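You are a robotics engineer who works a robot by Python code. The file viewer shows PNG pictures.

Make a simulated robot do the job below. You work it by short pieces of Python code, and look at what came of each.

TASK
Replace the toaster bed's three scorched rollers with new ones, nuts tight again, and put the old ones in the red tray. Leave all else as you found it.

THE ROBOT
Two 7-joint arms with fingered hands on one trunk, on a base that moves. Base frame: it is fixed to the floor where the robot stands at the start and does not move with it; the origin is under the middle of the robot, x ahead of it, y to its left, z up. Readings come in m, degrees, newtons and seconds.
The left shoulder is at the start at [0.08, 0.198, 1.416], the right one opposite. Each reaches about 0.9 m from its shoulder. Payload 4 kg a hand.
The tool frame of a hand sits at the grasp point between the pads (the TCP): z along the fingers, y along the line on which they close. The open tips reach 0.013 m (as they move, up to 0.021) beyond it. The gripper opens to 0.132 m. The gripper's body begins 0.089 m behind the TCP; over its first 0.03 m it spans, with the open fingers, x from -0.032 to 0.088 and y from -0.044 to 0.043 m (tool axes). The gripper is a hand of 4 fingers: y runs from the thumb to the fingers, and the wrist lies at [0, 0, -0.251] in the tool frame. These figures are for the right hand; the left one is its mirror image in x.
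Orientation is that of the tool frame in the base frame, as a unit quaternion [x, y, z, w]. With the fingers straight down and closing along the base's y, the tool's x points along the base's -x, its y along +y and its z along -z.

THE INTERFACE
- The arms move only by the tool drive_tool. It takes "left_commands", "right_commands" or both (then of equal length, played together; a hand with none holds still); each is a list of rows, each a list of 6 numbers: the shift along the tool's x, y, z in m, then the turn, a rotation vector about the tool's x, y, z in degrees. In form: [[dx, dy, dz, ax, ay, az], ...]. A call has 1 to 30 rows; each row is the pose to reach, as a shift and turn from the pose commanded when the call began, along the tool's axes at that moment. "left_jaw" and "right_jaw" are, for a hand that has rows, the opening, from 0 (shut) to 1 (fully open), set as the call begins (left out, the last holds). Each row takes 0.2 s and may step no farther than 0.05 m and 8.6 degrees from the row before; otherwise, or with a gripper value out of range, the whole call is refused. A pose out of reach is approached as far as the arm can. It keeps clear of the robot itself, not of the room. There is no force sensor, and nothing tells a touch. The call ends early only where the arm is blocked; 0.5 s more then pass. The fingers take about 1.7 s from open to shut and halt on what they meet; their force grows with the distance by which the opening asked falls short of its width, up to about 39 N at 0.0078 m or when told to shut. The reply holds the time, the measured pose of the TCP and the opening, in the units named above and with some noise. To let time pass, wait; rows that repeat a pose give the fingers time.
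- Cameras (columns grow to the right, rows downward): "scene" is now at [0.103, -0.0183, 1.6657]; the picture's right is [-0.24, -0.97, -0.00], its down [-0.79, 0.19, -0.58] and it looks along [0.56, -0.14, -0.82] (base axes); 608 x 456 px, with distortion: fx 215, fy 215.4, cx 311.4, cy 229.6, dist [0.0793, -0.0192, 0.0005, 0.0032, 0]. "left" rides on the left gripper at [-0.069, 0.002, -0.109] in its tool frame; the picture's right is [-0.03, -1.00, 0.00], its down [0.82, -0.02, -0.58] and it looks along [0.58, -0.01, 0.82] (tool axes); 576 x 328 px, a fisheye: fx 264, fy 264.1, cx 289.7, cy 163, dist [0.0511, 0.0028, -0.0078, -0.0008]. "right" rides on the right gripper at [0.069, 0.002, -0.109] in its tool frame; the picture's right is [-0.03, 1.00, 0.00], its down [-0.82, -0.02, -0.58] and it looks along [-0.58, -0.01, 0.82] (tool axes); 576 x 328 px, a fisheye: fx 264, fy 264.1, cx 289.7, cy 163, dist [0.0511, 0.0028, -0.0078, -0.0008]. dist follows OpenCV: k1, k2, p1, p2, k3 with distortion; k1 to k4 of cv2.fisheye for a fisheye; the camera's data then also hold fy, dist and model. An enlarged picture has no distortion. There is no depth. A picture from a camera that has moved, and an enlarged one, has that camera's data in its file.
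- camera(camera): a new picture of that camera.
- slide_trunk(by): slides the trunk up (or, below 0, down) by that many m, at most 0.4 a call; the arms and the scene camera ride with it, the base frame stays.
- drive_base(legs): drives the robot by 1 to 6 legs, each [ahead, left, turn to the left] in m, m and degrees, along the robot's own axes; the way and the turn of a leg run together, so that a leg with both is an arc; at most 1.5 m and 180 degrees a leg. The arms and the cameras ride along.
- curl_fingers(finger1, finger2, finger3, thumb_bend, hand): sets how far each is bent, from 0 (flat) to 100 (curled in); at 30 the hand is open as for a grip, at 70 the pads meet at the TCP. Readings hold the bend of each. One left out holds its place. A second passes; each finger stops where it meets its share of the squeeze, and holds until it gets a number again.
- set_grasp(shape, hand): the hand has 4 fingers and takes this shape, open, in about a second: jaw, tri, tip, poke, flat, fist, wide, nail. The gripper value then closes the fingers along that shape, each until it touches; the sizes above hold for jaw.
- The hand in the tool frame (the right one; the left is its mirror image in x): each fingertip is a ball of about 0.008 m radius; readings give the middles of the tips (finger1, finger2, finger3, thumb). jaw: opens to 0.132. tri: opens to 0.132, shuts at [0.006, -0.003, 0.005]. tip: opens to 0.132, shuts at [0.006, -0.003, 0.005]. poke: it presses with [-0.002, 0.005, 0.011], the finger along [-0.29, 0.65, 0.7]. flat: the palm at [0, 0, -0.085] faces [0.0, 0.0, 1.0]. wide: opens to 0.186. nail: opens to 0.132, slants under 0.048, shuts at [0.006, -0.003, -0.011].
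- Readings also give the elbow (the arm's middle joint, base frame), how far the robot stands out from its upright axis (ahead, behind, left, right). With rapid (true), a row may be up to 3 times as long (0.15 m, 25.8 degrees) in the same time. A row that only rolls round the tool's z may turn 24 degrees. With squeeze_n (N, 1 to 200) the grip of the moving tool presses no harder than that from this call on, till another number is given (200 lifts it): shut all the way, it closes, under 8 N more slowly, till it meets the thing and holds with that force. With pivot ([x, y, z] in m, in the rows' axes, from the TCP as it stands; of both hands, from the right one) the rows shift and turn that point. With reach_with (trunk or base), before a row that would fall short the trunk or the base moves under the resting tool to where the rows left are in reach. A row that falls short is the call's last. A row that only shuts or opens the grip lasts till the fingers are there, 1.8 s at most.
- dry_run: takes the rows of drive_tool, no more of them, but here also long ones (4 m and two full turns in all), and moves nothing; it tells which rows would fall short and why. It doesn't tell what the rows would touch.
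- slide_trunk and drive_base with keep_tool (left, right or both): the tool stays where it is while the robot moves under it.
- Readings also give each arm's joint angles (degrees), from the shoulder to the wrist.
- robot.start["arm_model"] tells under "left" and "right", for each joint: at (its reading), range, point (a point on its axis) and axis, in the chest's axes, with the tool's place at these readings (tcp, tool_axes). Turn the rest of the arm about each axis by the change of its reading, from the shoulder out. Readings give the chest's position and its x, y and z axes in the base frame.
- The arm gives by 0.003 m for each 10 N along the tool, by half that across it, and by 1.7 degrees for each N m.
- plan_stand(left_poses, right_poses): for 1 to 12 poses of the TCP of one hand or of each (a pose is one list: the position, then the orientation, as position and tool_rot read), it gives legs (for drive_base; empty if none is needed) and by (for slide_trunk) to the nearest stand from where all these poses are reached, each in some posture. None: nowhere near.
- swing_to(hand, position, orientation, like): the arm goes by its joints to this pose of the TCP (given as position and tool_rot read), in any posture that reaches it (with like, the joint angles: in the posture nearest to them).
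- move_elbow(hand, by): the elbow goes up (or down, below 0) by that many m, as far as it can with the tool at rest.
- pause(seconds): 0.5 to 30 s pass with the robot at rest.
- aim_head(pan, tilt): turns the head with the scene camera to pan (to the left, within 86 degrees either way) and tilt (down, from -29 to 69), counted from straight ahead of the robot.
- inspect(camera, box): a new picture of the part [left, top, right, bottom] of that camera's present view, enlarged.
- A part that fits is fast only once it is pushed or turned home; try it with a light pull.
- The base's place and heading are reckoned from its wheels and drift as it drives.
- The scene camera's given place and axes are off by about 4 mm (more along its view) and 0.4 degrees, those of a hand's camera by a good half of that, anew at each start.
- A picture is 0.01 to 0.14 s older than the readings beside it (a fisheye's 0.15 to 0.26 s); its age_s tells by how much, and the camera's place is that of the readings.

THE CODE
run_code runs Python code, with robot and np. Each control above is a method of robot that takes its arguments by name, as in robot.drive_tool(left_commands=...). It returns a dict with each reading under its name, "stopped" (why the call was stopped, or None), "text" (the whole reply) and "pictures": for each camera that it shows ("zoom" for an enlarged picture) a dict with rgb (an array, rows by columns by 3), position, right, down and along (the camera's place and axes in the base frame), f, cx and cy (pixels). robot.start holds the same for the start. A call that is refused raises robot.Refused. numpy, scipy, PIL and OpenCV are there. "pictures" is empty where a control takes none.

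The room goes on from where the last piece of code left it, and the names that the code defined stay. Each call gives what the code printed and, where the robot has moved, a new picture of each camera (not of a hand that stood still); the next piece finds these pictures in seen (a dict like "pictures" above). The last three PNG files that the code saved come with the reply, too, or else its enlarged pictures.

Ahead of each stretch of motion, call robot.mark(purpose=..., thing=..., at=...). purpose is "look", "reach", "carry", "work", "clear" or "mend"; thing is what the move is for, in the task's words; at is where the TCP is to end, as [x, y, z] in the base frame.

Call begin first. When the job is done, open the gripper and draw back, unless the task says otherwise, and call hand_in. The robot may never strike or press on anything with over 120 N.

Request:
begin()

```text
The code runs in /workdir/runs/start0.
time_s: 0.0
left_position: [0.389, -0.0001, 0.9883]
left_tool_rot: [0.0, 1.0, 0.0, -0.002]
left_gripper_width: 0.1319
left_shape: jaw
left_bend: [30.0, 30.0, 30.0, 30.0]
left_fingertips: [[-0.0181, 0.0744, 0.0048], [0.0186, 0.0732, 0.0047], [0.0178, -0.0736, 0.0052], [-0.0179, -0.0738, 0.0051]]
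left_joint angles: [-32.7, -19.4, 55.9, 78.4, 115.1, 153.6, -122.2]
left_elbow: [0.1419, 0.1589, 1.1428]
right_position: [0.3668, -0.2768, 0.9885]
right_tool_rot: [0.0, 1.0, 0.001, 0.001]
right_gripper_width: 0.132
right_shape: jaw
right_bend: [30.0, 30.0, 30.0, 30.0]
right_fingertips: [[0.0184, 0.0751, 0.005], [-0.0178, 0.0751, 0.0057], [-0.018, -0.0727, 0.0043], [0.0175, -0.074, 0.0042]]
right_joint angles: [15.4, -42.7, 71.3, 82.8, 122.4, 144.9, 17.0]
right_elbow: [0.0773, -0.1982, 1.161]
trunk travel left (down, up): [-0.825, 0.015]
robot x, y, heading: [-0.0008, -0.0017, 0.1]
stands out: [0.483, 0.275, 0.307, 0.359]
chest position: [0.0015, -0.0005, 1.4154]
chest axes: [[1.0, 0.0, -0.0012], [0.0, 1.0, 0.0005], [0.0012, -0.0005, 1.0]]
head pan, tilt: [-13.8, 54.7]
at 0 s; pictures: scene, right, left
```

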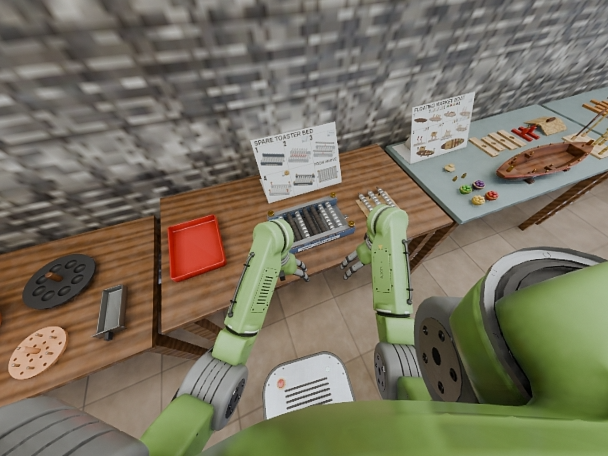

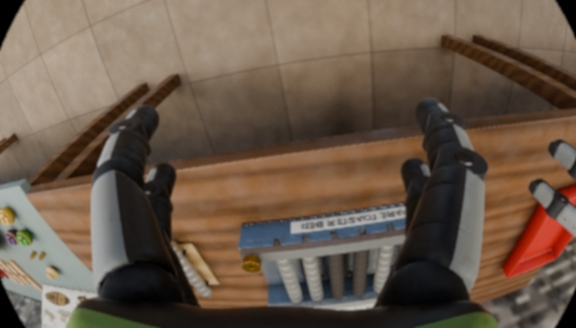

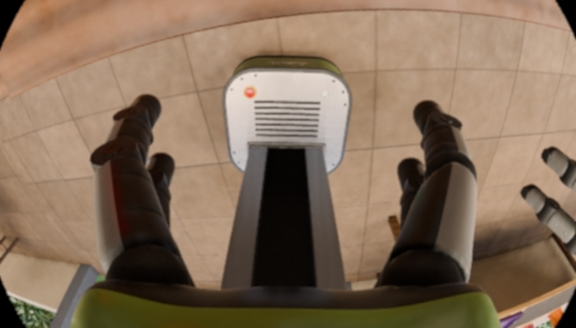

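```python
import numpy as np
from PIL import Image
print(robot.start.keys())
print(robot.start['arm_model'])
for k,v in robot.start['pictures'].items():
    print(k,{a:b for a,b in v.items() if a!='rgb'})
r=robot.inspect(camera='scene',box=[245,115,355,210]); Image.fromarray(r['pictures']['zoom']['rgb']).save('a.png')
print({a:b for a,b in r['pictures']['zoom'].items() if a!='rgb'}, r['pictures']['zoom']['rgb'].shape)
r=robot.inspect(camera='scene',box=[260,180,370,265]); Image.fromarray(r['pictures']['zoom']['rgb']).save('b.png')
r=robot.inspect(camera='scene',box=[330,160,440,245]); Image.fromarray(r['pictures']['zoom']['rgb']).save('c.png')
```

```text
dict_keys(['stopped', 'text', 'time_s', 'left_position', 'left_tool_rot', 'left_gripper_width', 'left_shape', 'left_bend', 'left_fingertips', 'left_joint angles', 'left_elbow', 'right_position', 'right_tool_rot', 'right_gripper_width', 'right_shape', 'right_bend', 'right_fingertips', 'right_joint angles', 'right_elbow', 'trunk travel left (down, up)', 'robot x, y, heading', 'stands out', 'chest position', 'chest axes', 'head pan, tilt', 'pictures', 'arm_model'])
{'left': {'at': [-32.68, -19.38, 55.95, 78.36, 115.15, 153.57, -122.17], 'range': [[-107.0, 107.0], [-66.0, 124.0], [-26.0, 95.0], [2.0, 147.0], [-164.0, 164.0], [-164.0, 164.0], [-172.0, 172.0]], 'point': [[0.0782, 0.1984, 0.1002], [0.0783, 0.1983, 0.0001], [0.0316, 0.2283, -0.1584], [0.1403, 0.1586, -0.2716], [0.2276, 0.1026, -0.263], [0.3859, 0.0011, -0.1753], [0.386, 0.001, -0.2453]], 'axis': [[-0.0012, 0.0005, 1.0], [-0.5399, -0.8417, -0.0002], [-0.5399, -0.8417, -0.0002], [-0.5399, -0.8417, -0.0002], [-0.7628, 0.4894, -0.4227], [-0.4618, 0.7333, 0.499], [-0.0015, 0.0007, 1.0]], 'slides': [False, False, False, False, False, False, False], 'tcp': [0.3863, 0.0009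, -0.4266], 'tool_axes': [[-1.0, 0.0, -0.0015], [0.0, 1.0, -0.0007], [0.0015, -0.0007, -1.0]]}, 'right': {'at': [15.4, -42.69, 71.33, 82.77, 122.42, 144.94, 16.97], 'range': [[-107.0, 107.0], [-66.0, 124.0], [-26.0, 95.0], [2.0, 147.0], [-164.0, 164.0], [-164.0, 164.0], [-172.0, 172.0]], 'point': [[0.0782, -0.1967, 0.1004], [0.0783, -0.1968, 0.0003], [-0.0313, -0.1666, -0.1232], [0.0769, -0.1964, -0.2532], [0.1772, -0.2241, -0.251], [0.3634, -0.2753, -0.175], [0.3636, -0.2752, -0.245]], 'axis': [[0.0012, -0.0005, -1.0], [-0.2656, -0.9641, 0.0002], [-0.2656, -0.9641, 0.0002], [-0.2656, -0.9641, 0.0002], [0.8971, -0.2471, 0.3662], [0.83, 0.2528, -0.4971], [0.0033, 0.0013, -1.0]], 'slides': [False, False, False, False, False, False, False], 'tcp': [0.3642, -0.275, -0.4264], 'tool_axes': [[-1.0, 0.0008, -0.0033], [0.0008, 1.0, 0.0013], [0.0033, 0.0013, -1.0]]}}
scene {'position': array([ 0.103 , -0.0183,  1.6657]), 'right': array([-2.381e-01, -9.712e-01, -2.000e-04]), 'down': array([-0.7933,  0.1947, -0.5768]), 'along': array([ 0.5603, -0.1372, -0.8169]), 'f': 215.0, 'cx': 311.4, 'cy': 229.6, 'fy': 215.4, 'dist': array([ 0.0793, -0.0192,  0.0005,  0.0032,  0.    ]), 'model': 'radial', 'age_s': 0.03}
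right {'position': array([ 0.2974, -0.2758,  1.0969]), 'right': array([0.0266, 0.9997, 0.0011]), 'down': array([ 0.8151, -0.0223,  0.5789]), 'along': array([ 0.5787, -0.0145, -0.8154]), 'f': 264.0, 'cx': 289.7, 'cy': 163.0, 'fy': 264.1, 'dist': array([ 0.0511,  0.0028, -0.0078, -0.0008]), 'model': 'fisheye', 'age_s': 0.198}
left {'position': array([0.4578, 0.0014, 1.0968]), 'right': array([ 0.0252, -0.9997,  0.    ]), 'down': array([-0.8155, -0.0206,  0.5784]), 'along': array([-0.5782, -0.0146, -0.8157]), 'f': 264.0, 'cx': 289.7, 'cy': 163.0, 'fy': 264.1, 'dist': array([ 0.0511,  0.0028, -0.0078, -0.0008]), 'model': 'fisheye', 'age_s': 0.231}
{'position': array([ 0.103 , -0.0183,  1.6657]), 'right': array([-2.381e-01, -9.712e-01, -2.000e-04]), 'down': array([-0.7933,  0.1947, -0.5768]), 'along': array([ 0.5603, -0.1372, -0.8169]), 'f': 1053.2, 'cx': 359.5, 'cy': 549.7, 'age_s': 0.03} (454, 608, 3)
at 0 s; pictures: a.png, b.png, c.png
```

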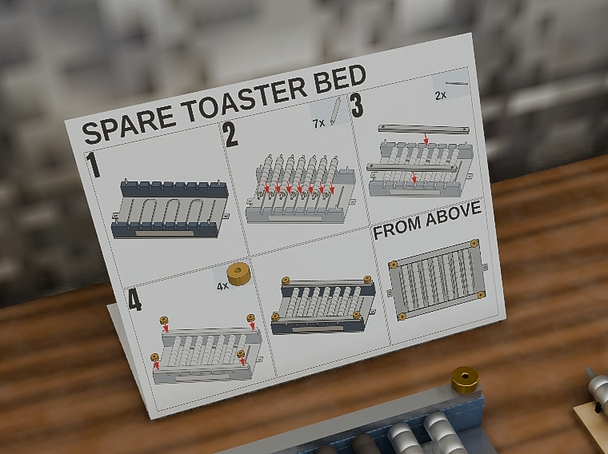

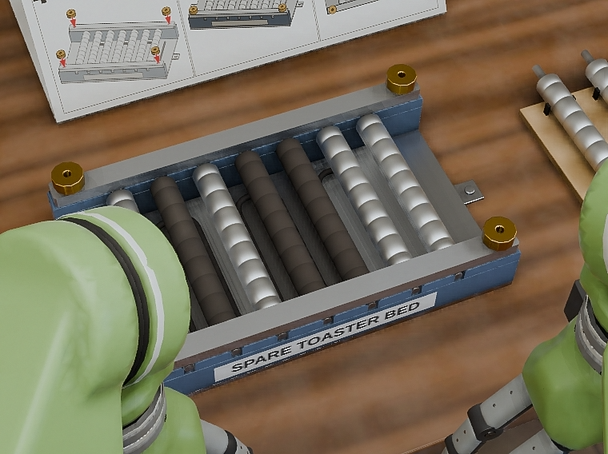

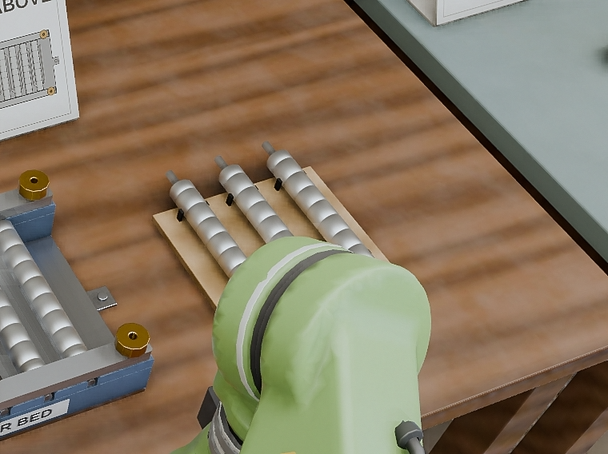

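```python
def zoom(cam,box,name=None,scale=1):
    r=robot.inspect(camera=cam,box=box); p=r['pictures']['zoom']
    if name:
        im=Image.fromarray(p['rgb'])
        if scale!=1: im=im.resize((int(im.width*scale),int(im.height*scale)),Image.LANCZOS)
        im.save(name)
    return p
zoom('scene',[250,135,300,175],'a.png',1.6)
zoom('scene',[295,125,345,165],'b.png',1.6)
zoom('scene',[258,160,342,202],'c.png',2)
```

```text
at 0 s; pictures: a.png, b.png, c.png
```

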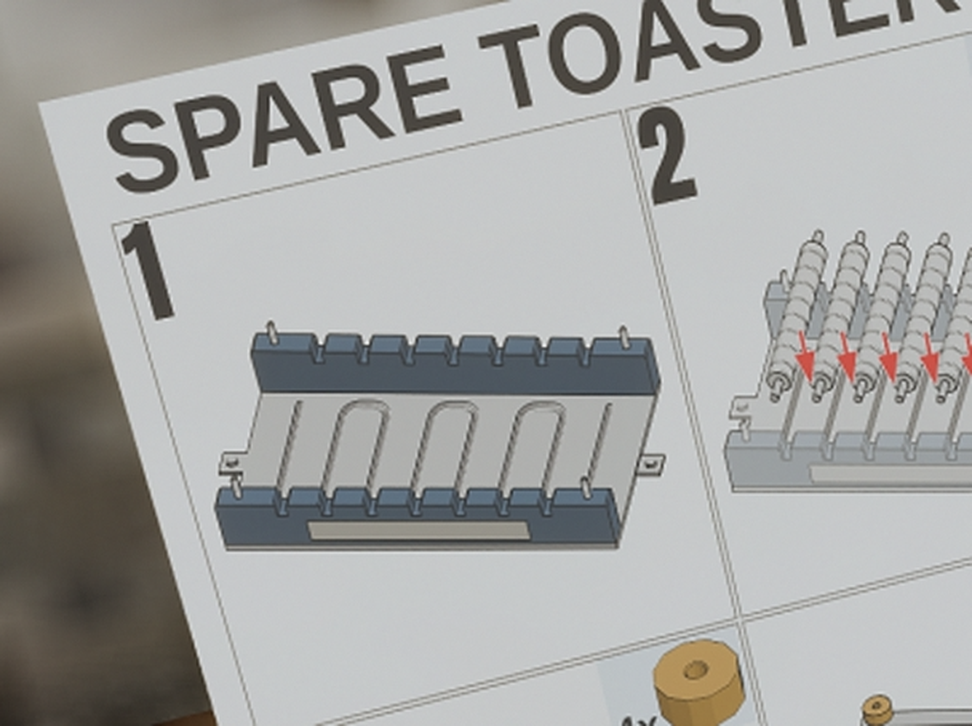

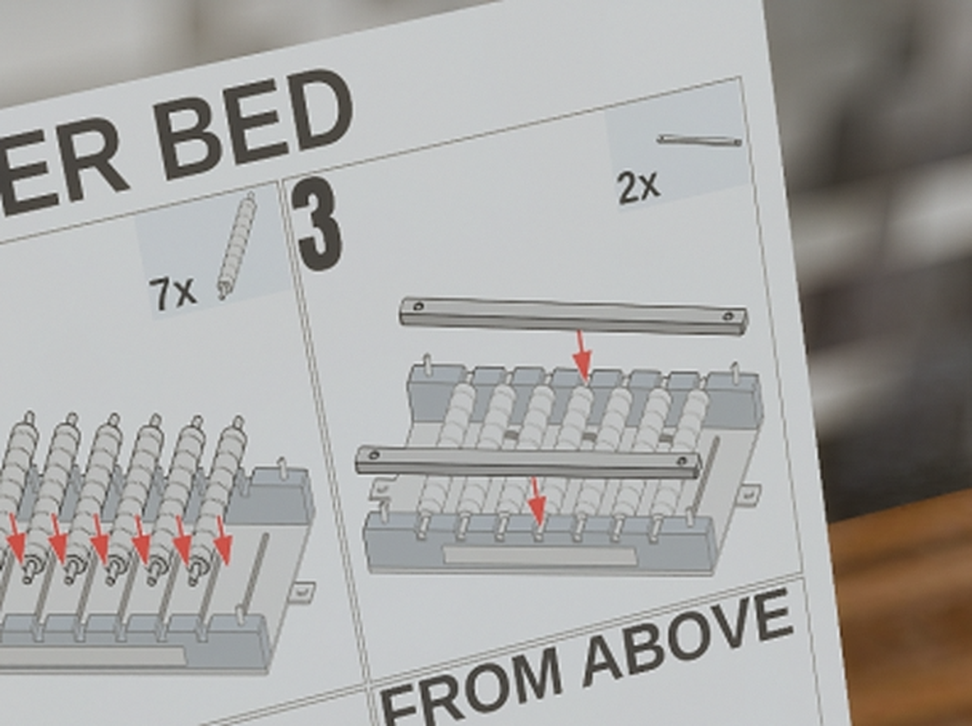

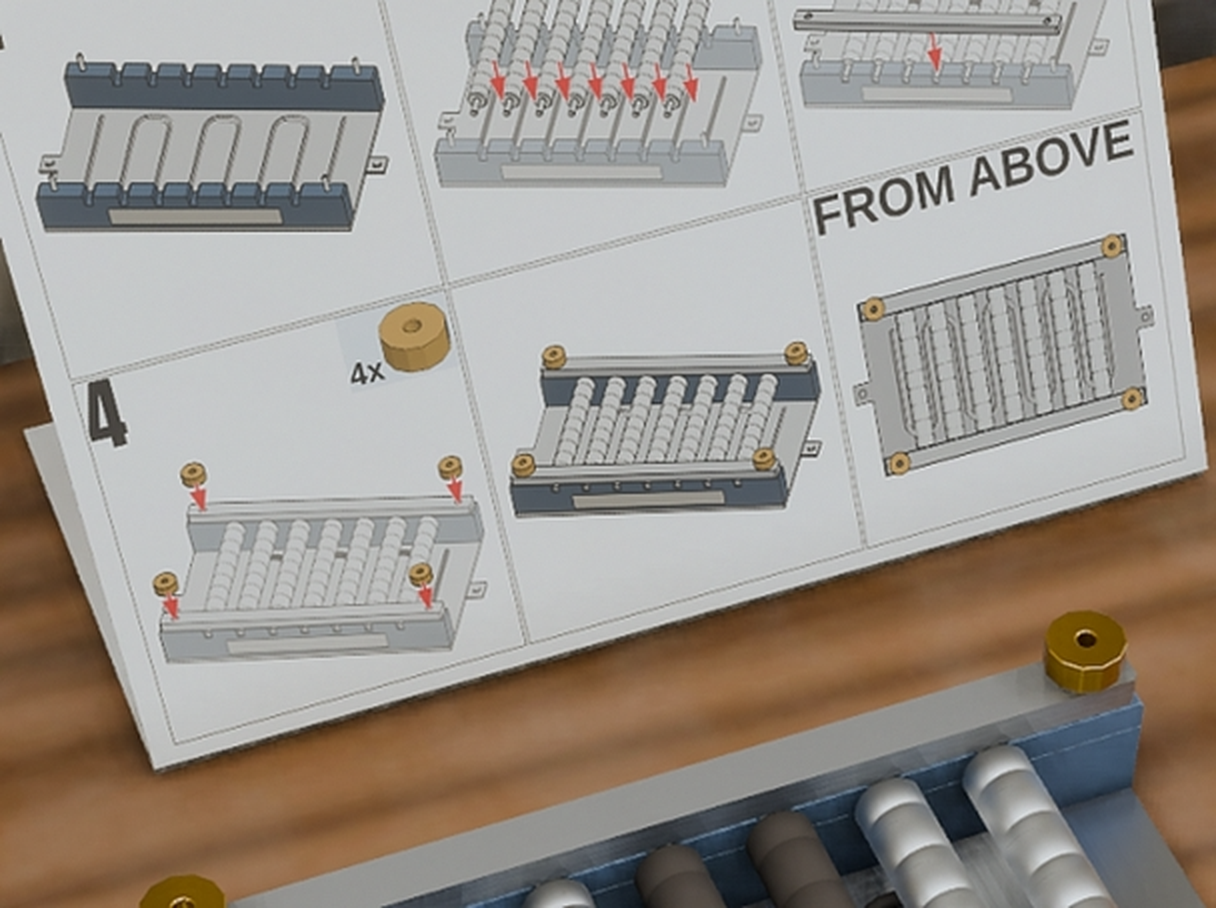

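```python
import cv2
from scipy.spatial.transform import Rotation as Rot
def ray(p,u,v):
    if 'dist' in p and p.get('dist') is not None:
        K=np.array([[p['f'],0,p['cx']],[0,p.get('fy',p['f']),p['cy']],[0,0,1.]])
        pt=np.array([[[u,v]]],float)
        if p['model']=='fisheye': x,y=cv2.fisheye.undistortPoints(pt,K,np.array(p['dist'],float))[0,0]
        else: x,y=cv2.undistortPointsIter(pt,K,np.array(p['dist'],float),None,None,(3,100,1e-9))[0,0]
    else:
        x=(u-p['cx'])/p['f']; y=(v-p['cy'])/p['f']
    d=x*np.array(p['right'])+y*np.array(p['down'])+np.array(p['along'])
    return np.array(p['position'],float),d/np.linalg.norm(d)
def proj(p,X):
    X=np.atleast_2d(X)-np.array(p['position'])
    c=np.stack([X@p['right'],X@p['down'],X@p['along']],1)
    if 'dist' in p and p.get('dist') is not None:
        K=np.array([[p['f'],0,p['cx']],[0,p.get('fy',p['f']),p['cy']],[0,0,1.]])
        if p['model']=='fisheye': o=cv2.fisheye.projectPoints(c[None].astype(float),np.zeros(3),np.zeros(3),K,np.array(p['dist'],float))[0][0]
        else: o=cv2.projectPoints(c.astype(float),np.zeros(3),np.zeros(3),K,np.array(p['dist'],float))[0][:,0]
    else: o=np.stack([p['cx']+p['f']*c[:,0]/c[:,2],p['cy']+p['f']*c[:,1]/c[:,2]],1)
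    return o
def atz(p,u,v,z):
    o,d=ray(p,u,v); return o+d*(z-o[2])/d[2]
def tri(rays):
    A=np.zeros((3,3));b=np.zeros(3)
    for o,d in rays:
        M=np.eye(3)-np.outer(d,d);A+=M;b+=M@o
    X=np.linalg.solve(A,b)
    return X,[float(np.linalg.norm(np.cross(X-o,d))) for o,d in rays]
np.set_printoptions(precision=4,suppress=True,linewidth=150)
Z={}
Z['r0']=zoom('right',[220,190,420,310],'a.png',2)
Z['s0']=zoom('scene',[260,180,370,265],'b.png',2)
for k in Z: print({a:b for a,b in Z[k].items() if a!='rgb'},Z[k]['rgb'].shape)
```

```text
{'position': array([ 0.2974, -0.2758,  1.0969]), 'right': array([0.0266, 0.9997, 0.0011]), 'down': array([ 0.8151, -0.0223,  0.5789]), 'along': array([ 0.5787, -0.0145, -0.8154]), 'f': 651.9, 'cx': 193.0, 'cy': 38.3, 'age_s': 0.198} (576, 576, 3)
{'position': array([ 0.103 , -0.0183,  1.6657]), 'right': array([-0.2381, -0.9712, -0.0002]), 'down': array([-0.7933,  0.1947, -0.5768]), 'along': array([ 0.5603, -0.1372, -0.8169]), 'f': 1155.0, 'cx': 285.6, 'cy': 264.9, 'age_s': 0.03} (454, 608, 3)
at 0 s; pictures: a.png, b.png
```

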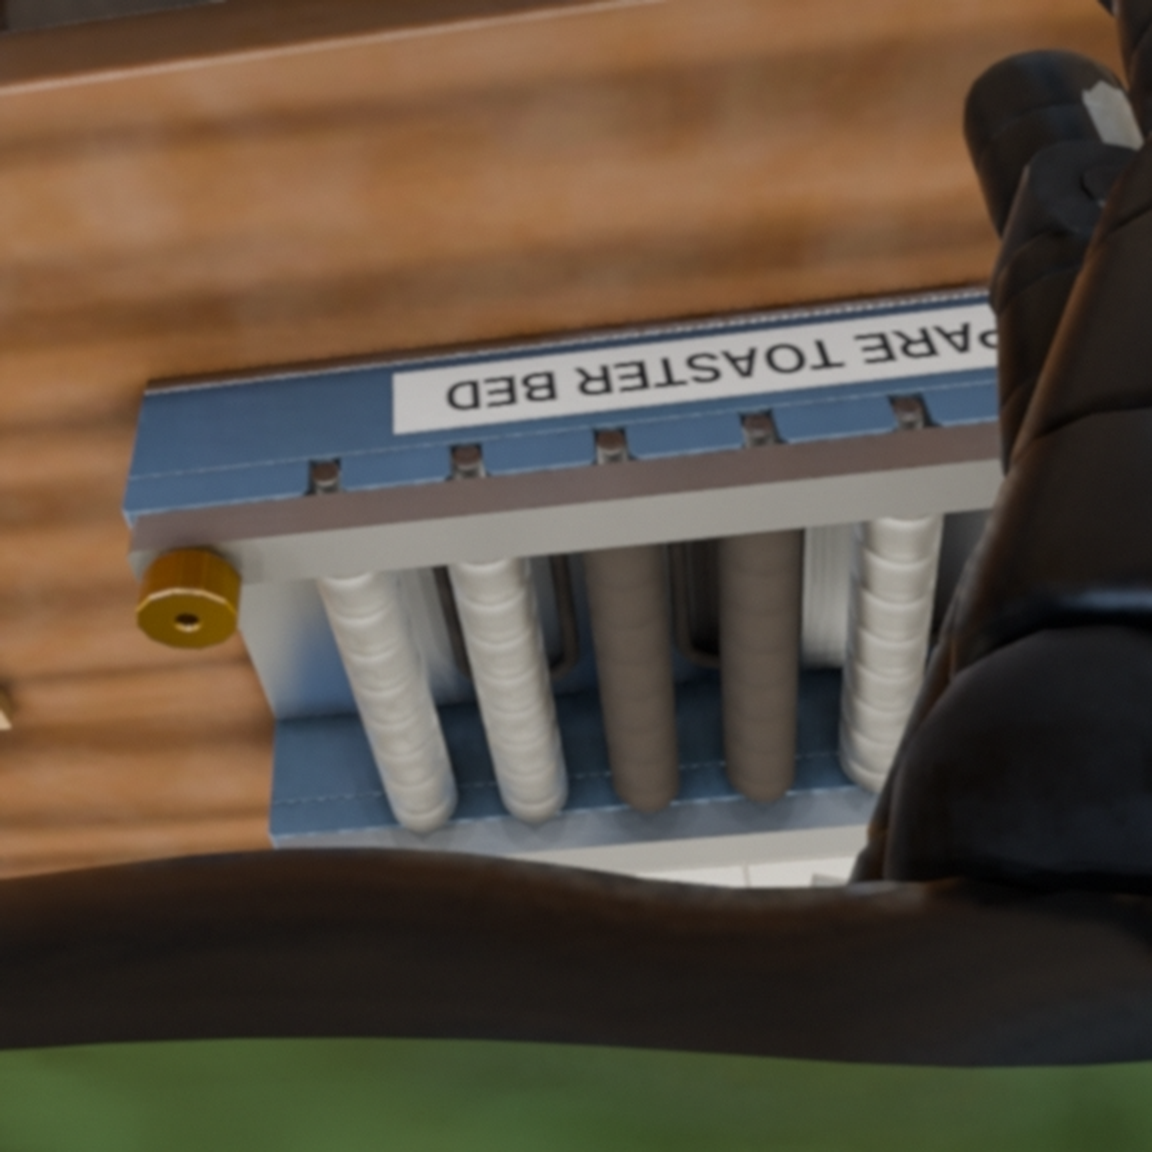

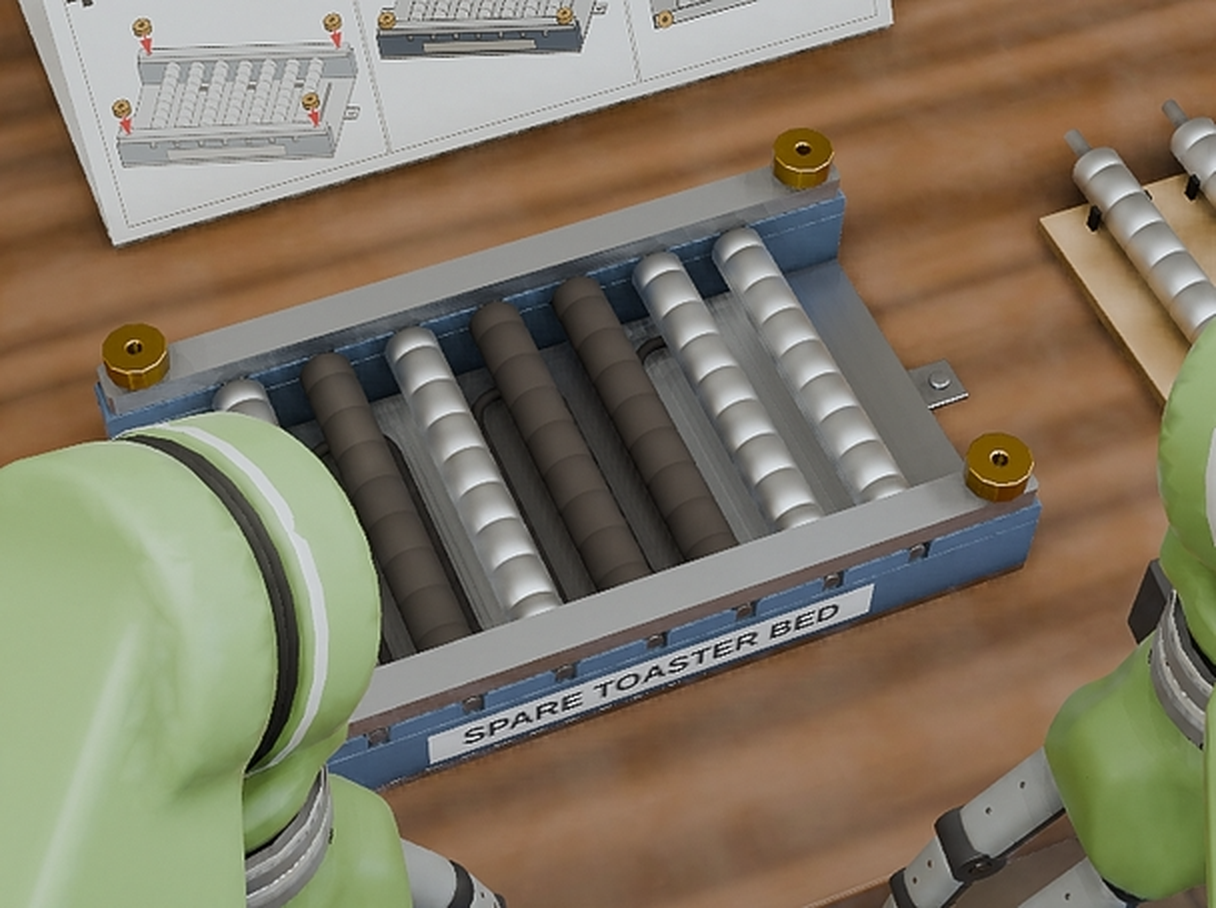

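```python
def R2(k,u,v,s=2): return ray(Z[k],(u+.5)/s-.5,(v+.5)/s-.5)
def A2(k,u,v,z,s=2): return atz(Z[k],(u+.5)/s-.5,(v+.5)/s-.5,z)
for n,a,b in [('nutFR',(187,620),(999,459)),('lab br',(393,374),(873,611)),('lab tr',(393,433),(871,584)),('base corner',(147,381),(1024,568)),('blue top corner',(122,513),(1040,503)),('pin7',(325,470),(919,551)),('pin3',(908,405),(565,672)),('far blue top',(271,836),(845,195))]:
    print(n,tri([R2('r0',*a),R2('s0',*b)]))
```

```text
nutFR (array([ 0.6331, -0.3377,  0.8842]), [0.003426819490003922, 0.003426819490003769])
lab br (array([ 0.615 , -0.2812,  0.8122]), [0.0008564378853807631, 0.0008564378853807942])
lab tr (array([ 0.6176, -0.2801,  0.8323]), [0.0024750766827510598, 0.0024750766827510437])
base corner (array([ 0.6294, -0.3616,  0.7992]), [0.0031380064572719755, 0.0031380064572718263])
blue top corner (array([ 0.628 , -0.3603,  0.852 ]), [0.003795393764822034, 0.0037953937648218853])
pin7 (array([ 0.6215, -0.3014,  0.8434]), [0.0016006896848569832, 0.0016006896848569645])
pin3 (array([ 0.5934, -0.1351,  0.8485]), [0.0009265535335720326, 0.00092655353357191])
far blue top (array([ 0.8169, -0.3303,  0.8588]), [0.00323964109292947, 0.0032396410929295652])
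at 0 s; pictures: none, as the robot has not moved
```

```python
def ortho(ps,z,x0,x1,y0,y1,res=0.001,name='o.png',grid=0.05):
    xs=np.arange(x1,x0,-res); ys=np.arange(y1,y0,-res)
    XX,YY=np.meshgrid(xs,ys,indexing='ij')
    P=np.stack([XX.ravel(),YY.ravel(),np.full(XX.size,z)],1)
    out=np.zeros(XX.shape+(3,),np.uint8)
    for p in ps:
        uv=proj(p,P).reshape(XX.shape+(2,)).astype(np.float32)
        im=cv2.remap(p['rgb'],uv[...,0],uv[...,1],cv2.INTER_CUBIC)
        h,w=p['rgb'].shape[:2]
        m=(uv[...,0]>=0)&(uv[...,0]<w-1)&(uv[...,1]>=0)&(uv[...,1]<h-1)&(((P-p['position'])@p['along']).reshape(XX.shape)>0)
        out[m]=im[m]
    if grid:
        for x in np.arange(np.ceil(x0/grid)*grid,x1,grid):
            r=int(round((x1-x)/res)); cv2.line(out,(0,r),(12,r),(0,255,255),1); cv2.putText(out,'%.2f'%x,(14,r+4),0,0.4,(0,255,255),1)
            for y in np.arange(np.ceil(y0/grid)*grid,y1,grid):
                c=int(round((y1-y)/res)); cv2.circle(out,(c,r),1,(0,255,255),-1)
        for y in np.arange(np.ceil(y0/grid)*grid,y1,grid):
            c=int(round((y1-y)/res)); cv2.putText(out,'%.2f'%y,(c-15,12),0,0.35,(0,255,255),1)
    if name: Image.fromarray(out).save(name)
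    return out
ps=[robot.start['pictures']['scene']]+[zoom('scene',b) for b in [[150,190,270,300],[240,170,360,290],[340,140,460,260],[240,110,360,200],[150,250,270,340]]]
ortho(ps,0.80,0.3,1.15,-0.85,0.6,0.001,'a.png');
```

```text
at 0 s; pictures: a.png
```

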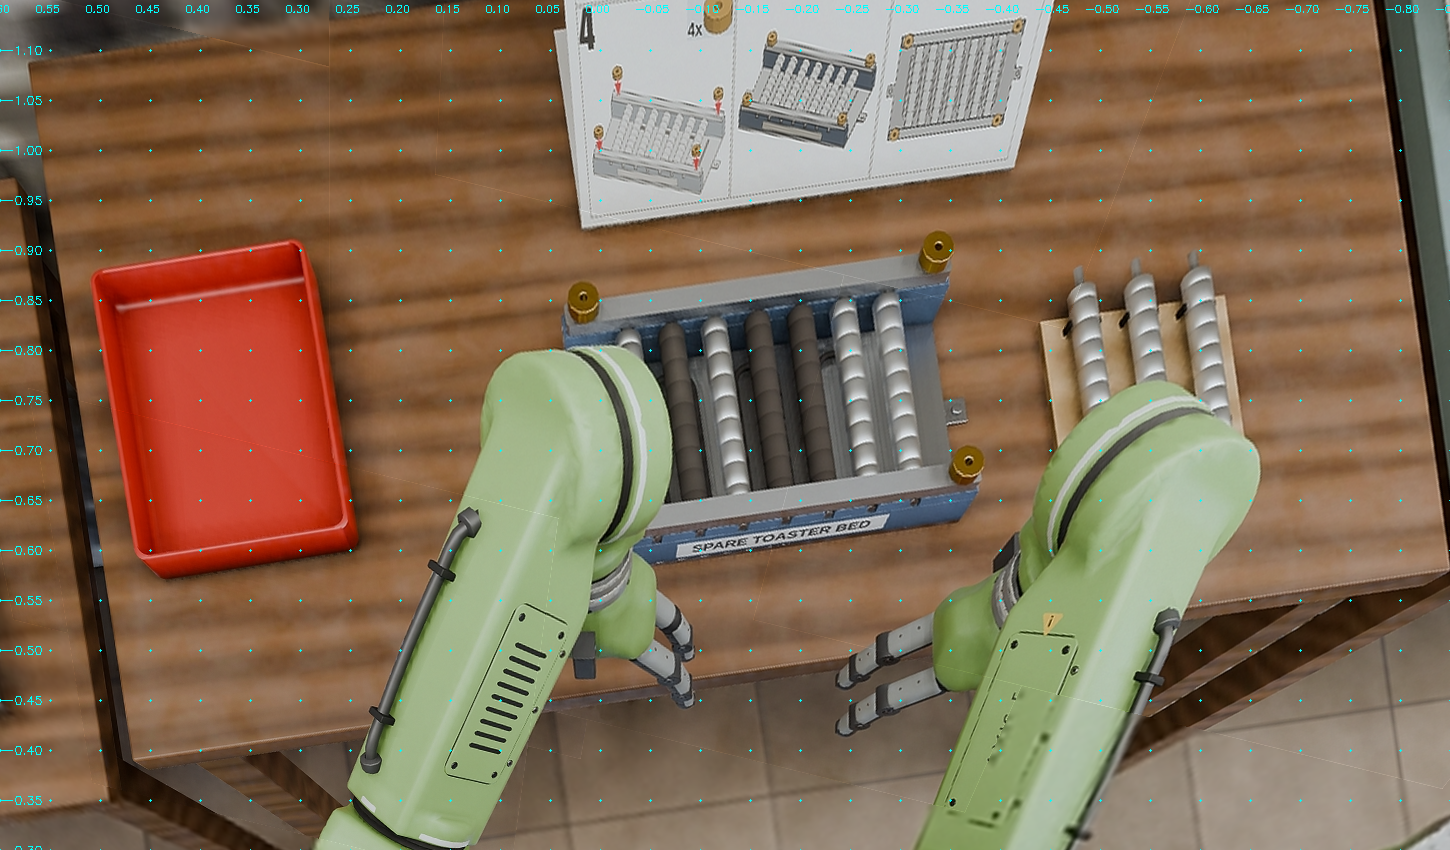

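```python
AM=robot.start['arm_model']
def fk(h,q):
    m=AM[h]; R=np.eye(3); t=np.zeros(3); pts=[]
    for i in range(7):
        a=np.array(m['axis'][i]);a=a/np.linalg.norm(a); p=np.array(m['point'][i])
        pts.append(R@p+t)
        Ri=Rot.from_rotvec(a*np.radians(q[i]-m['at'][i])).as_matrix()
        t=R@(p-Ri@p)+t; R=R@Ri
    return R@np.array(m['tcp'])+t, R@np.array(m['tool_axes']).T, pts
from scipy.optimize import least_squares
def Rdown(yaw):
    # fingers down; yaw=0 -> quaternion [0,1,0,0]; yaw about base z
    return Rot.from_euler('z',yaw,degrees=True)*Rot.from_quat([0,1,0,0])
def ik(h,P,R,q0):
    rg=np.array(AM[h]['range']).copy(); rg[6]=[-720,720]
    def f(q):
        p,Rm,_=fk(h,q)
        return np.r_[(p-P)*1000,Rot.from_matrix(Rm@R.T).as_rotvec()*300,(q-q0)*0.002]
    s=least_squares(f,np.clip(q0,rg[:,0]+1,rg[:,1]-1),bounds=(rg[:,0],rg[:,1]))
    return s.x,np.linalg.norm(s.fun[:6])
for d in (0.44,0.48):
  for tz in (0,-0.08,-0.15):
    print('d',d,'trunk',tz)
    for h,n,u,v,z in [('left','FL',-.095,.165,.87),('left','BL',.095,.165,.87),('left','tray',.07,.47,.82),('left','rol',0,-.04,.84),('left','front',-.17,0,.81),('left','hi',-.1,.16,.98),('right','FR',-.095,-.165,.87),('right','BR',.095,-.165,.87),('right','new',0,-.45,.825),('right','rol',0,.085,.84)]:
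        q,e=ik(h,np.array([d+u,v,z-1.4154-tz]),Rdown(0).as_matrix(),np.array(AM[h]['at']))
        print('  ',h,n,np.round(q),round(e,1),'elbow z',round(fk(h,q)[2][3][2]+1.4154+tz,2))
```

```text
d 0.44 trunk 0
   left FL [  -7.  -34.   40.   92.  138.  122. -125.] 0.0 elbow z 1.11
   left BL [  -4.    7.   30.   57.  142.  115. -124.] 0.0 elbow z 1.14
   left tray [  32.   28.   14.   37.  152.   94. -151.] 0.0 elbow z 1.17
   left rol [-33.   3.  28.  60. 144. 111. -93.] 0.0 elbow z 1.12
   left front [-46. -28.  32.  85. 145. 108. -79.] 0.0 elbow z 1.1
   left hi [  -8.  -43.   61.   96.  119.  149. -143.] 0.0 elbow z 1.14
   right FR [ -7. -39.  50.  85. 140. 118.  57.] 0.0 elbow z 1.13
   right BR [ -4.   5.  36.  52. 143. 113.  57.] 0.0 elbow z 1.14
   right new [ 35.   3.  34.  48. 148. 103.  23.] 0.0 elbow z 1.14
   right rol [-38.   8.  30.  50. 146. 106.  94.] 0.0 elbow z 1.14
d 0.44 trunk -0.08
   left FL [  -7.  -39.   53.   96.  124.  142. -139.] 0.0 elbow z 1.05
   left BL [  -4.    4.   41.   61.  130.  134. -136.] 0.0 elbow z 1.07
   left tray [  32.   19.   28.   46.  142.  114. -160.] 0.0 elbow z 1.09
   left rol [ -33.   -0.   37.   67.  133.  131. -104.] 0.0 elbow z 1.05
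   left front [-46. -31.  38.  95. 134. 129. -90.] 0.0 elbow z 1.03
   left hi [  -8.  -59.   91.   85.  110.  160. -152.] 0.0 elbow z 1.13
   right FR [ -7. -43.  59.  92. 127. 138.  44.] 0.0 elbow z 1.06
   right BR [ -4.   2.  46.  57. 132. 132.  46.] 0.0 elbow z 1.08
   right new [ 35.  -3.  46.  54. 139. 121.  14.] 0.0 elbow z 1.07
   right rol [-38.   4.  39.  58. 136. 126.  84.] 0.0 elbow z 1.07
d 0.44 trunk -0.15
   left FL [  -7.  -50.   76.   90.  113.  156. -150.] 0.0 elbow z 1.02
   left BL [  -4.    1.   55.   57.  119.  149. -147.] 0.0 elbow z 1.03
   left tray [  32.   16.   38.   49.  133.  130. -169.] 0.0 elbow z 1.04
   left rol [ -33.   -2.   47.   68.  119.  149. -118.] 0.0 elbow z 1.0
   left front [ -46.  -34.   48.  100.  118.  150. -106.] 0.0 elbow z 0.97
   left hi [  -8.  -65.   95.   94.  106.  164. -156.] 37.7 elbow z 1.07
   right FR [ -7. -50.  76.  89. 114. 155.  31.] 0.0 elbow z 1.02
   right BR [ -4.   1.  56.  56. 120. 148.  34.] 0.0 elbow z 1.04
   right new [ 35.  -5.  57.  55. 129. 136.   4.] 0.0 elbow z 1.02
   right rol [-38.   3.  46.  62. 123. 144.  71.] 0.0 elbow z 1.02
d 0.48 trunk 0
   left FL [  -6.  -26.   41.   84.  138.  122. -126.] 0.0 elbow z 1.11
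   left BL [  -4.   18.   24.   48.  144.  110. -122.] 0.0 elbow z 1.16
   left tray [  30.   49.   -4.   24.  156.   82. -143.] 0.0 elbow z 1.21
   left rol [-31.  12.  23.  53. 146. 107. -93.] 0.0 elbow z 1.14
   left front [-41. -22.  32.  80. 145. 109. -84.] 0.0 elbow z 1.1
   left hi [  -7.  -35.   62.   87.  119.  149. -144.] 0.0 elbow z 1.14
   right FR [ -6. -31.  49.  78. 140. 119.  56.] 0.0 elbow z 1.12
   right BR [ -4.  17.  28.  44. 145. 108.  59.] 0.0 elbow z 1.16
   right new [ 32.  13.  27.  42. 149. 100.  27.] 0.0 elbow z 1.15
   right rol [-35.  18.  24.  43. 148. 102.  93.] 0.0 elbow z 1.15
d 0.48 trunk -0.08
   left FL [  -6.  -31.   53.   88.  124.  143. -140.] 0.0 elbow z 1.05
   left BL [  -4.   14.   34.   54.  134.  129. -132.] 0.0 elbow z 1.09
   left tray [  30.   31.   19.   39.  145.  108. -155.] 0.0 elbow z 1.11
   left rol [ -31.    8.   33.   61.  135.  127. -104.] 0.0 elbow z 1.07
   left front [-41. -26.  39.  90. 134. 129. -96.] 0.0 elbow z 1.03
   left hi [  -7.  -48.   91.   74.  110.  159. -153.] 0.0 elbow z 1.13
   right FR [ -6. -35.  59.  84. 127. 139.  43.] 0.0 elbow z 1.06
   right BR [ -4.  13.  39.  50. 135. 127.  49.] 0.0 elbow z 1.1
   right new [ 32.   7.  40.  49. 140. 118.  18.] 0.0 elbow z 1.08
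   right rol [-35.  13.  34.  52. 138. 122.  83.] 0.0 elbow z 1.08
d 0.48 trunk -0.15
   left FL [  -6.  -41.   76.   80.  113.  155. -150.] 0.0 elbow z 1.02
   left BL [  -4.   13.   45.   53.  122.  145. -144.] 0.0 elbow z 1.04
   left tray [  30.   27.   29.   43.  137.  124. -163.] 0.0 elbow z 1.05
   left rol [ -31.    7.   42.   62.  123.  144. -117.] 0.0 elbow z 1.02
   left front [ -41.  -29.   49.   93.  119.  150. -111.] 0.0 elbow z 0.97
   left hi [  -7.  -52.   95.   81.  106.  164. -157.] 39.9 elbow z 1.06
   right FR [ -6. -41.  77.  80. 114. 155.  30.] 0.0 elbow z 1.02
   right BR [ -4.  12.  47.  51. 124. 143.  37.] 0.0 elbow z 1.05
   right new [ 32.   4.  50.  51. 131. 133.   9.] 0.0 elbow z 1.03
   right rol [-35.  12.  41.  56. 127. 139.  72.] 0.0 elbow z 1.03
at 0 s; pictures: none, as the robot has not moved
```

```python
p=zoom('scene',[200,230,460,425],'a.png',1.6)
p=zoom('right',[60,0,576,200],'b.png',1.6)
s=robot.start['pictures']['scene']
for uv in [(267,375),(330,353),(300,358)]: print(atz(s,*uv,0.2),atz(s,*uv,0.3))
l=robot.start['pictures']['left']
print(tri([ray(s,281,384),ray(l,250,92)]))
```

```text
[0.2131 0.2098 0.2   ] [0.2056 0.1942 0.3   ]
[ 0.2277 -0.159   0.2   ] [ 0.2192 -0.1494  0.3   ]
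[0.245  0.0164 0.2   ] [0.2354 0.014  0.3   ]
(array([0.1531, 0.1298, 0.263 ]), [0.003965094068245606, 0.003965094068245629])
at 0 s; pictures: a.png, b.png
```

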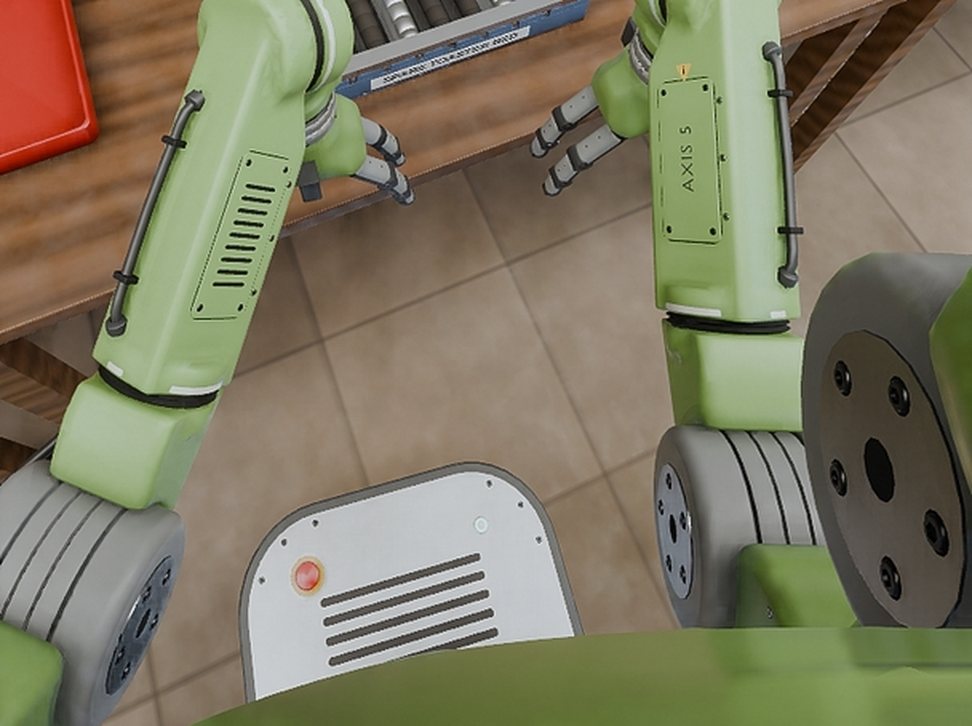

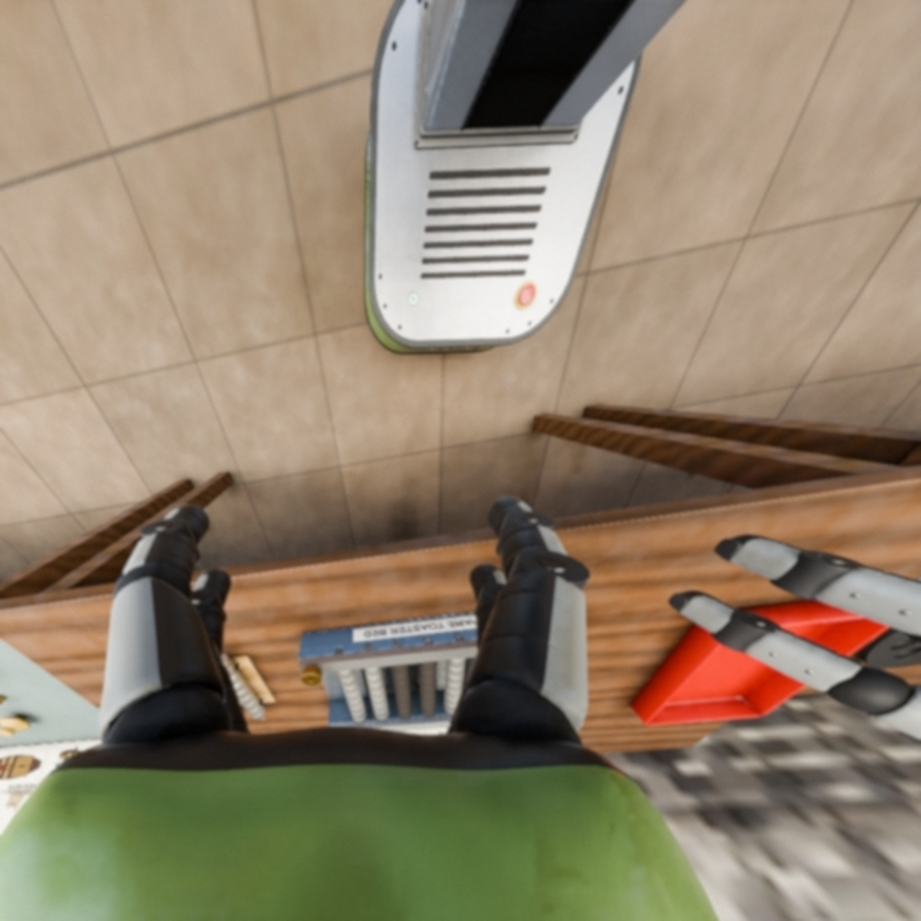

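```python
FR=A2('s0',999,459,.884);BR=A2('s0',803,149,.884);BL=A2('s0',135,349,.884)
print(FR,BR,BL,np.linalg.norm(BR-FR),np.linalg.norm(BR-BL),np.degrees(np.arctan2(*(BR-FR)[[1,0]])),np.degrees(np.arctan2(*(BL-BR)[[1,0]]))-90)
c=(FR+BL)/2; th=np.radians(8.3)
tgt=c[:2]-0.45*np.array([np.cos(th),np.sin(th)])
M=np.array([[np.sin(th)/th,-(1-np.cos(th))/th],[(1-np.cos(th))/th,np.sin(th)/th]])
leg=np.linalg.solve(M,tgt); print(c,tgt,leg)
robot.mark(purpose='reach',thing="toaster bed's nuts",at=[float(FR[0]),float(FR[1]),0.988])
r=robot.drive_base(legs=[[float(leg[0]),float(leg[1]),8.2]])
print(r['text'])
```

```text
[ 0.6319 -0.3341  0.884 ] [ 0.8259 -0.307   0.884 ] [0.7793 0.0132 0.884 ] 0.1958154341525506 0.3236396322436118 7.947359195121838 8.27167849700497
[ 0.7056 -0.1604  0.884 ] [ 0.2603 -0.2254] [ 0.2436 -0.2439]
time_s: 3.5
left_position: [0.6427, -0.175, 0.9882]
left_tool_rot: [-0.07, 0.998, 0.001, -0.002]
left_gripper_width: 0.1319
left_shape: jaw
left_bend: [30.0, 30.0, 30.0, 30.0]
left_fingertips: [[-0.0181, 0.0744, 0.0048], [0.0186, 0.0732, 0.0047], [0.0178, -0.0736, 0.0052], [-0.0179, -0.0738, 0.0051]]
left_joint angles: [-32.6, -20.5, 58.8, 76.5, 115.4, 153.3, -122.0]
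left_elbow: [0.3763, -0.0526, 1.1459]
right_position: [0.6604, -0.4496, 0.9878]
right_tool_rot: [-0.07, 0.998, 0.002, -0.001]
right_gripper_width: 0.132
right_shape: jaw
right_bend: [30.0, 30.0, 30.0, 30.0]
right_fingertips: [[0.0184, 0.0751, 0.005], [-0.0178, 0.0751, 0.0057], [-0.018, -0.0727, 0.0043], [0.0175, -0.074, 0.0042]]
right_joint angles: [15.4, -40.8, 68.8, 85.0, 119.2, 149.0, 13.8]
right_elbow: [0.3654, -0.412, 1.1541]
trunk travel left (down, up): [-0.821, 0.019]
robot x, y, heading: [0.2559, -0.2312, 8.0]
stands out: [0.485, 0.275, 0.308, 0.36]
chest position: [0.2599, -0.2287, 1.4109]
chest axes: [[0.9901, 0.1407, -0.0022], [-0.1407, 0.9901, 0.0015], [0.0024, -0.0011, 1.0]]
head pan, tilt: [-13.8, 54.7]
at 3 s; pictures: scene, right, left
```

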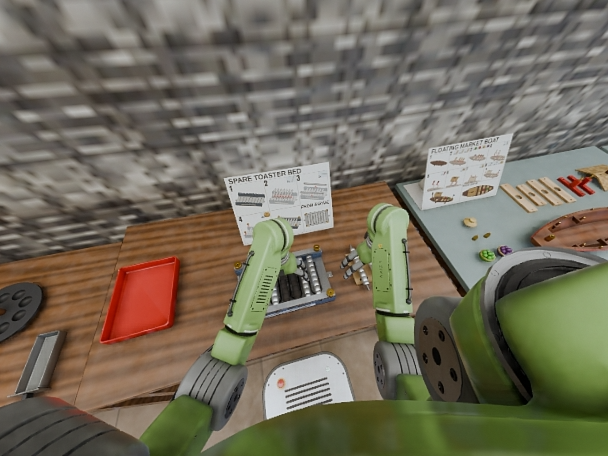

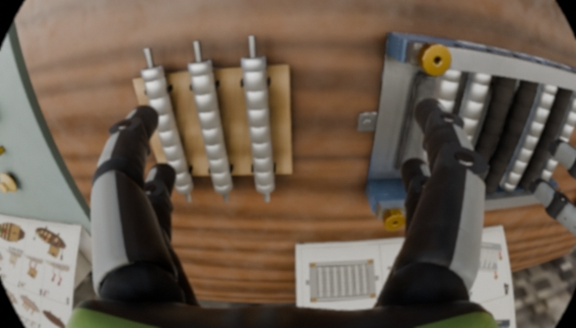

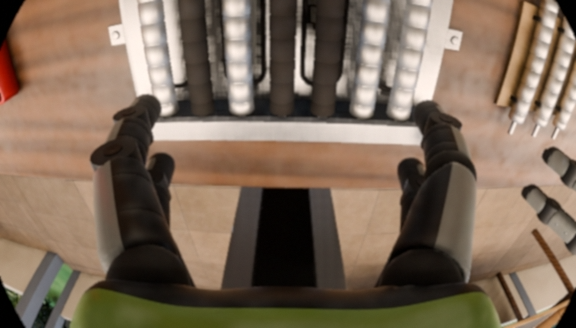

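```python
Z['r1']=zoom('right',[370,10,500,110],'a.png',2)
Z['r2']=zoom('right',[120,25,300,210],'b.png',2)
Z['l1']=zoom('left',[120,0,460,160],'c.png',2)
for k in ['r1','r2','l1']: print({a:b for a,b in Z[k].items() if a!='rgb'},Z[k]['rgb'].shape)
```

```text
{'position': array([ 0.5926, -0.4579,  1.0963]), 'right': array([-0.1151,  0.9934,  0.0039]), 'down': array([0.8123, 0.0918, 0.5759]), 'along': array([ 0.5717,  0.0694, -0.8175]), 'f': 716.7, 'cx': -226.7, 'cy': 654.3, 'age_s': 0.222} (576, 576, 3)
{'position': array([ 0.5926, -0.4579,  1.0963]), 'right': array([-0.1151,  0.9934,  0.0039]), 'down': array([0.8123, 0.0918, 0.5759]), 'along': array([ 0.5717,  0.0694, -0.8175]), 'f': 671.9, 'cx': 543.4, 'cy': 438.7, 'age_s': 0.222} (576, 576, 3)
{'position': array([ 0.71  , -0.1642,  1.0969]), 'right': array([ 0.1645, -0.9864, -0.0017]), 'down': array([-0.8039, -0.1351,  0.5791]), 'along': array([-0.5714, -0.0939, -0.8152]), 'f': 342.9, 'cx': 287.2, 'cy': 427.8, 'age_s': 0.221} (576, 576, 3)
at 3 s; pictures: a.png, b.png, c.png
```

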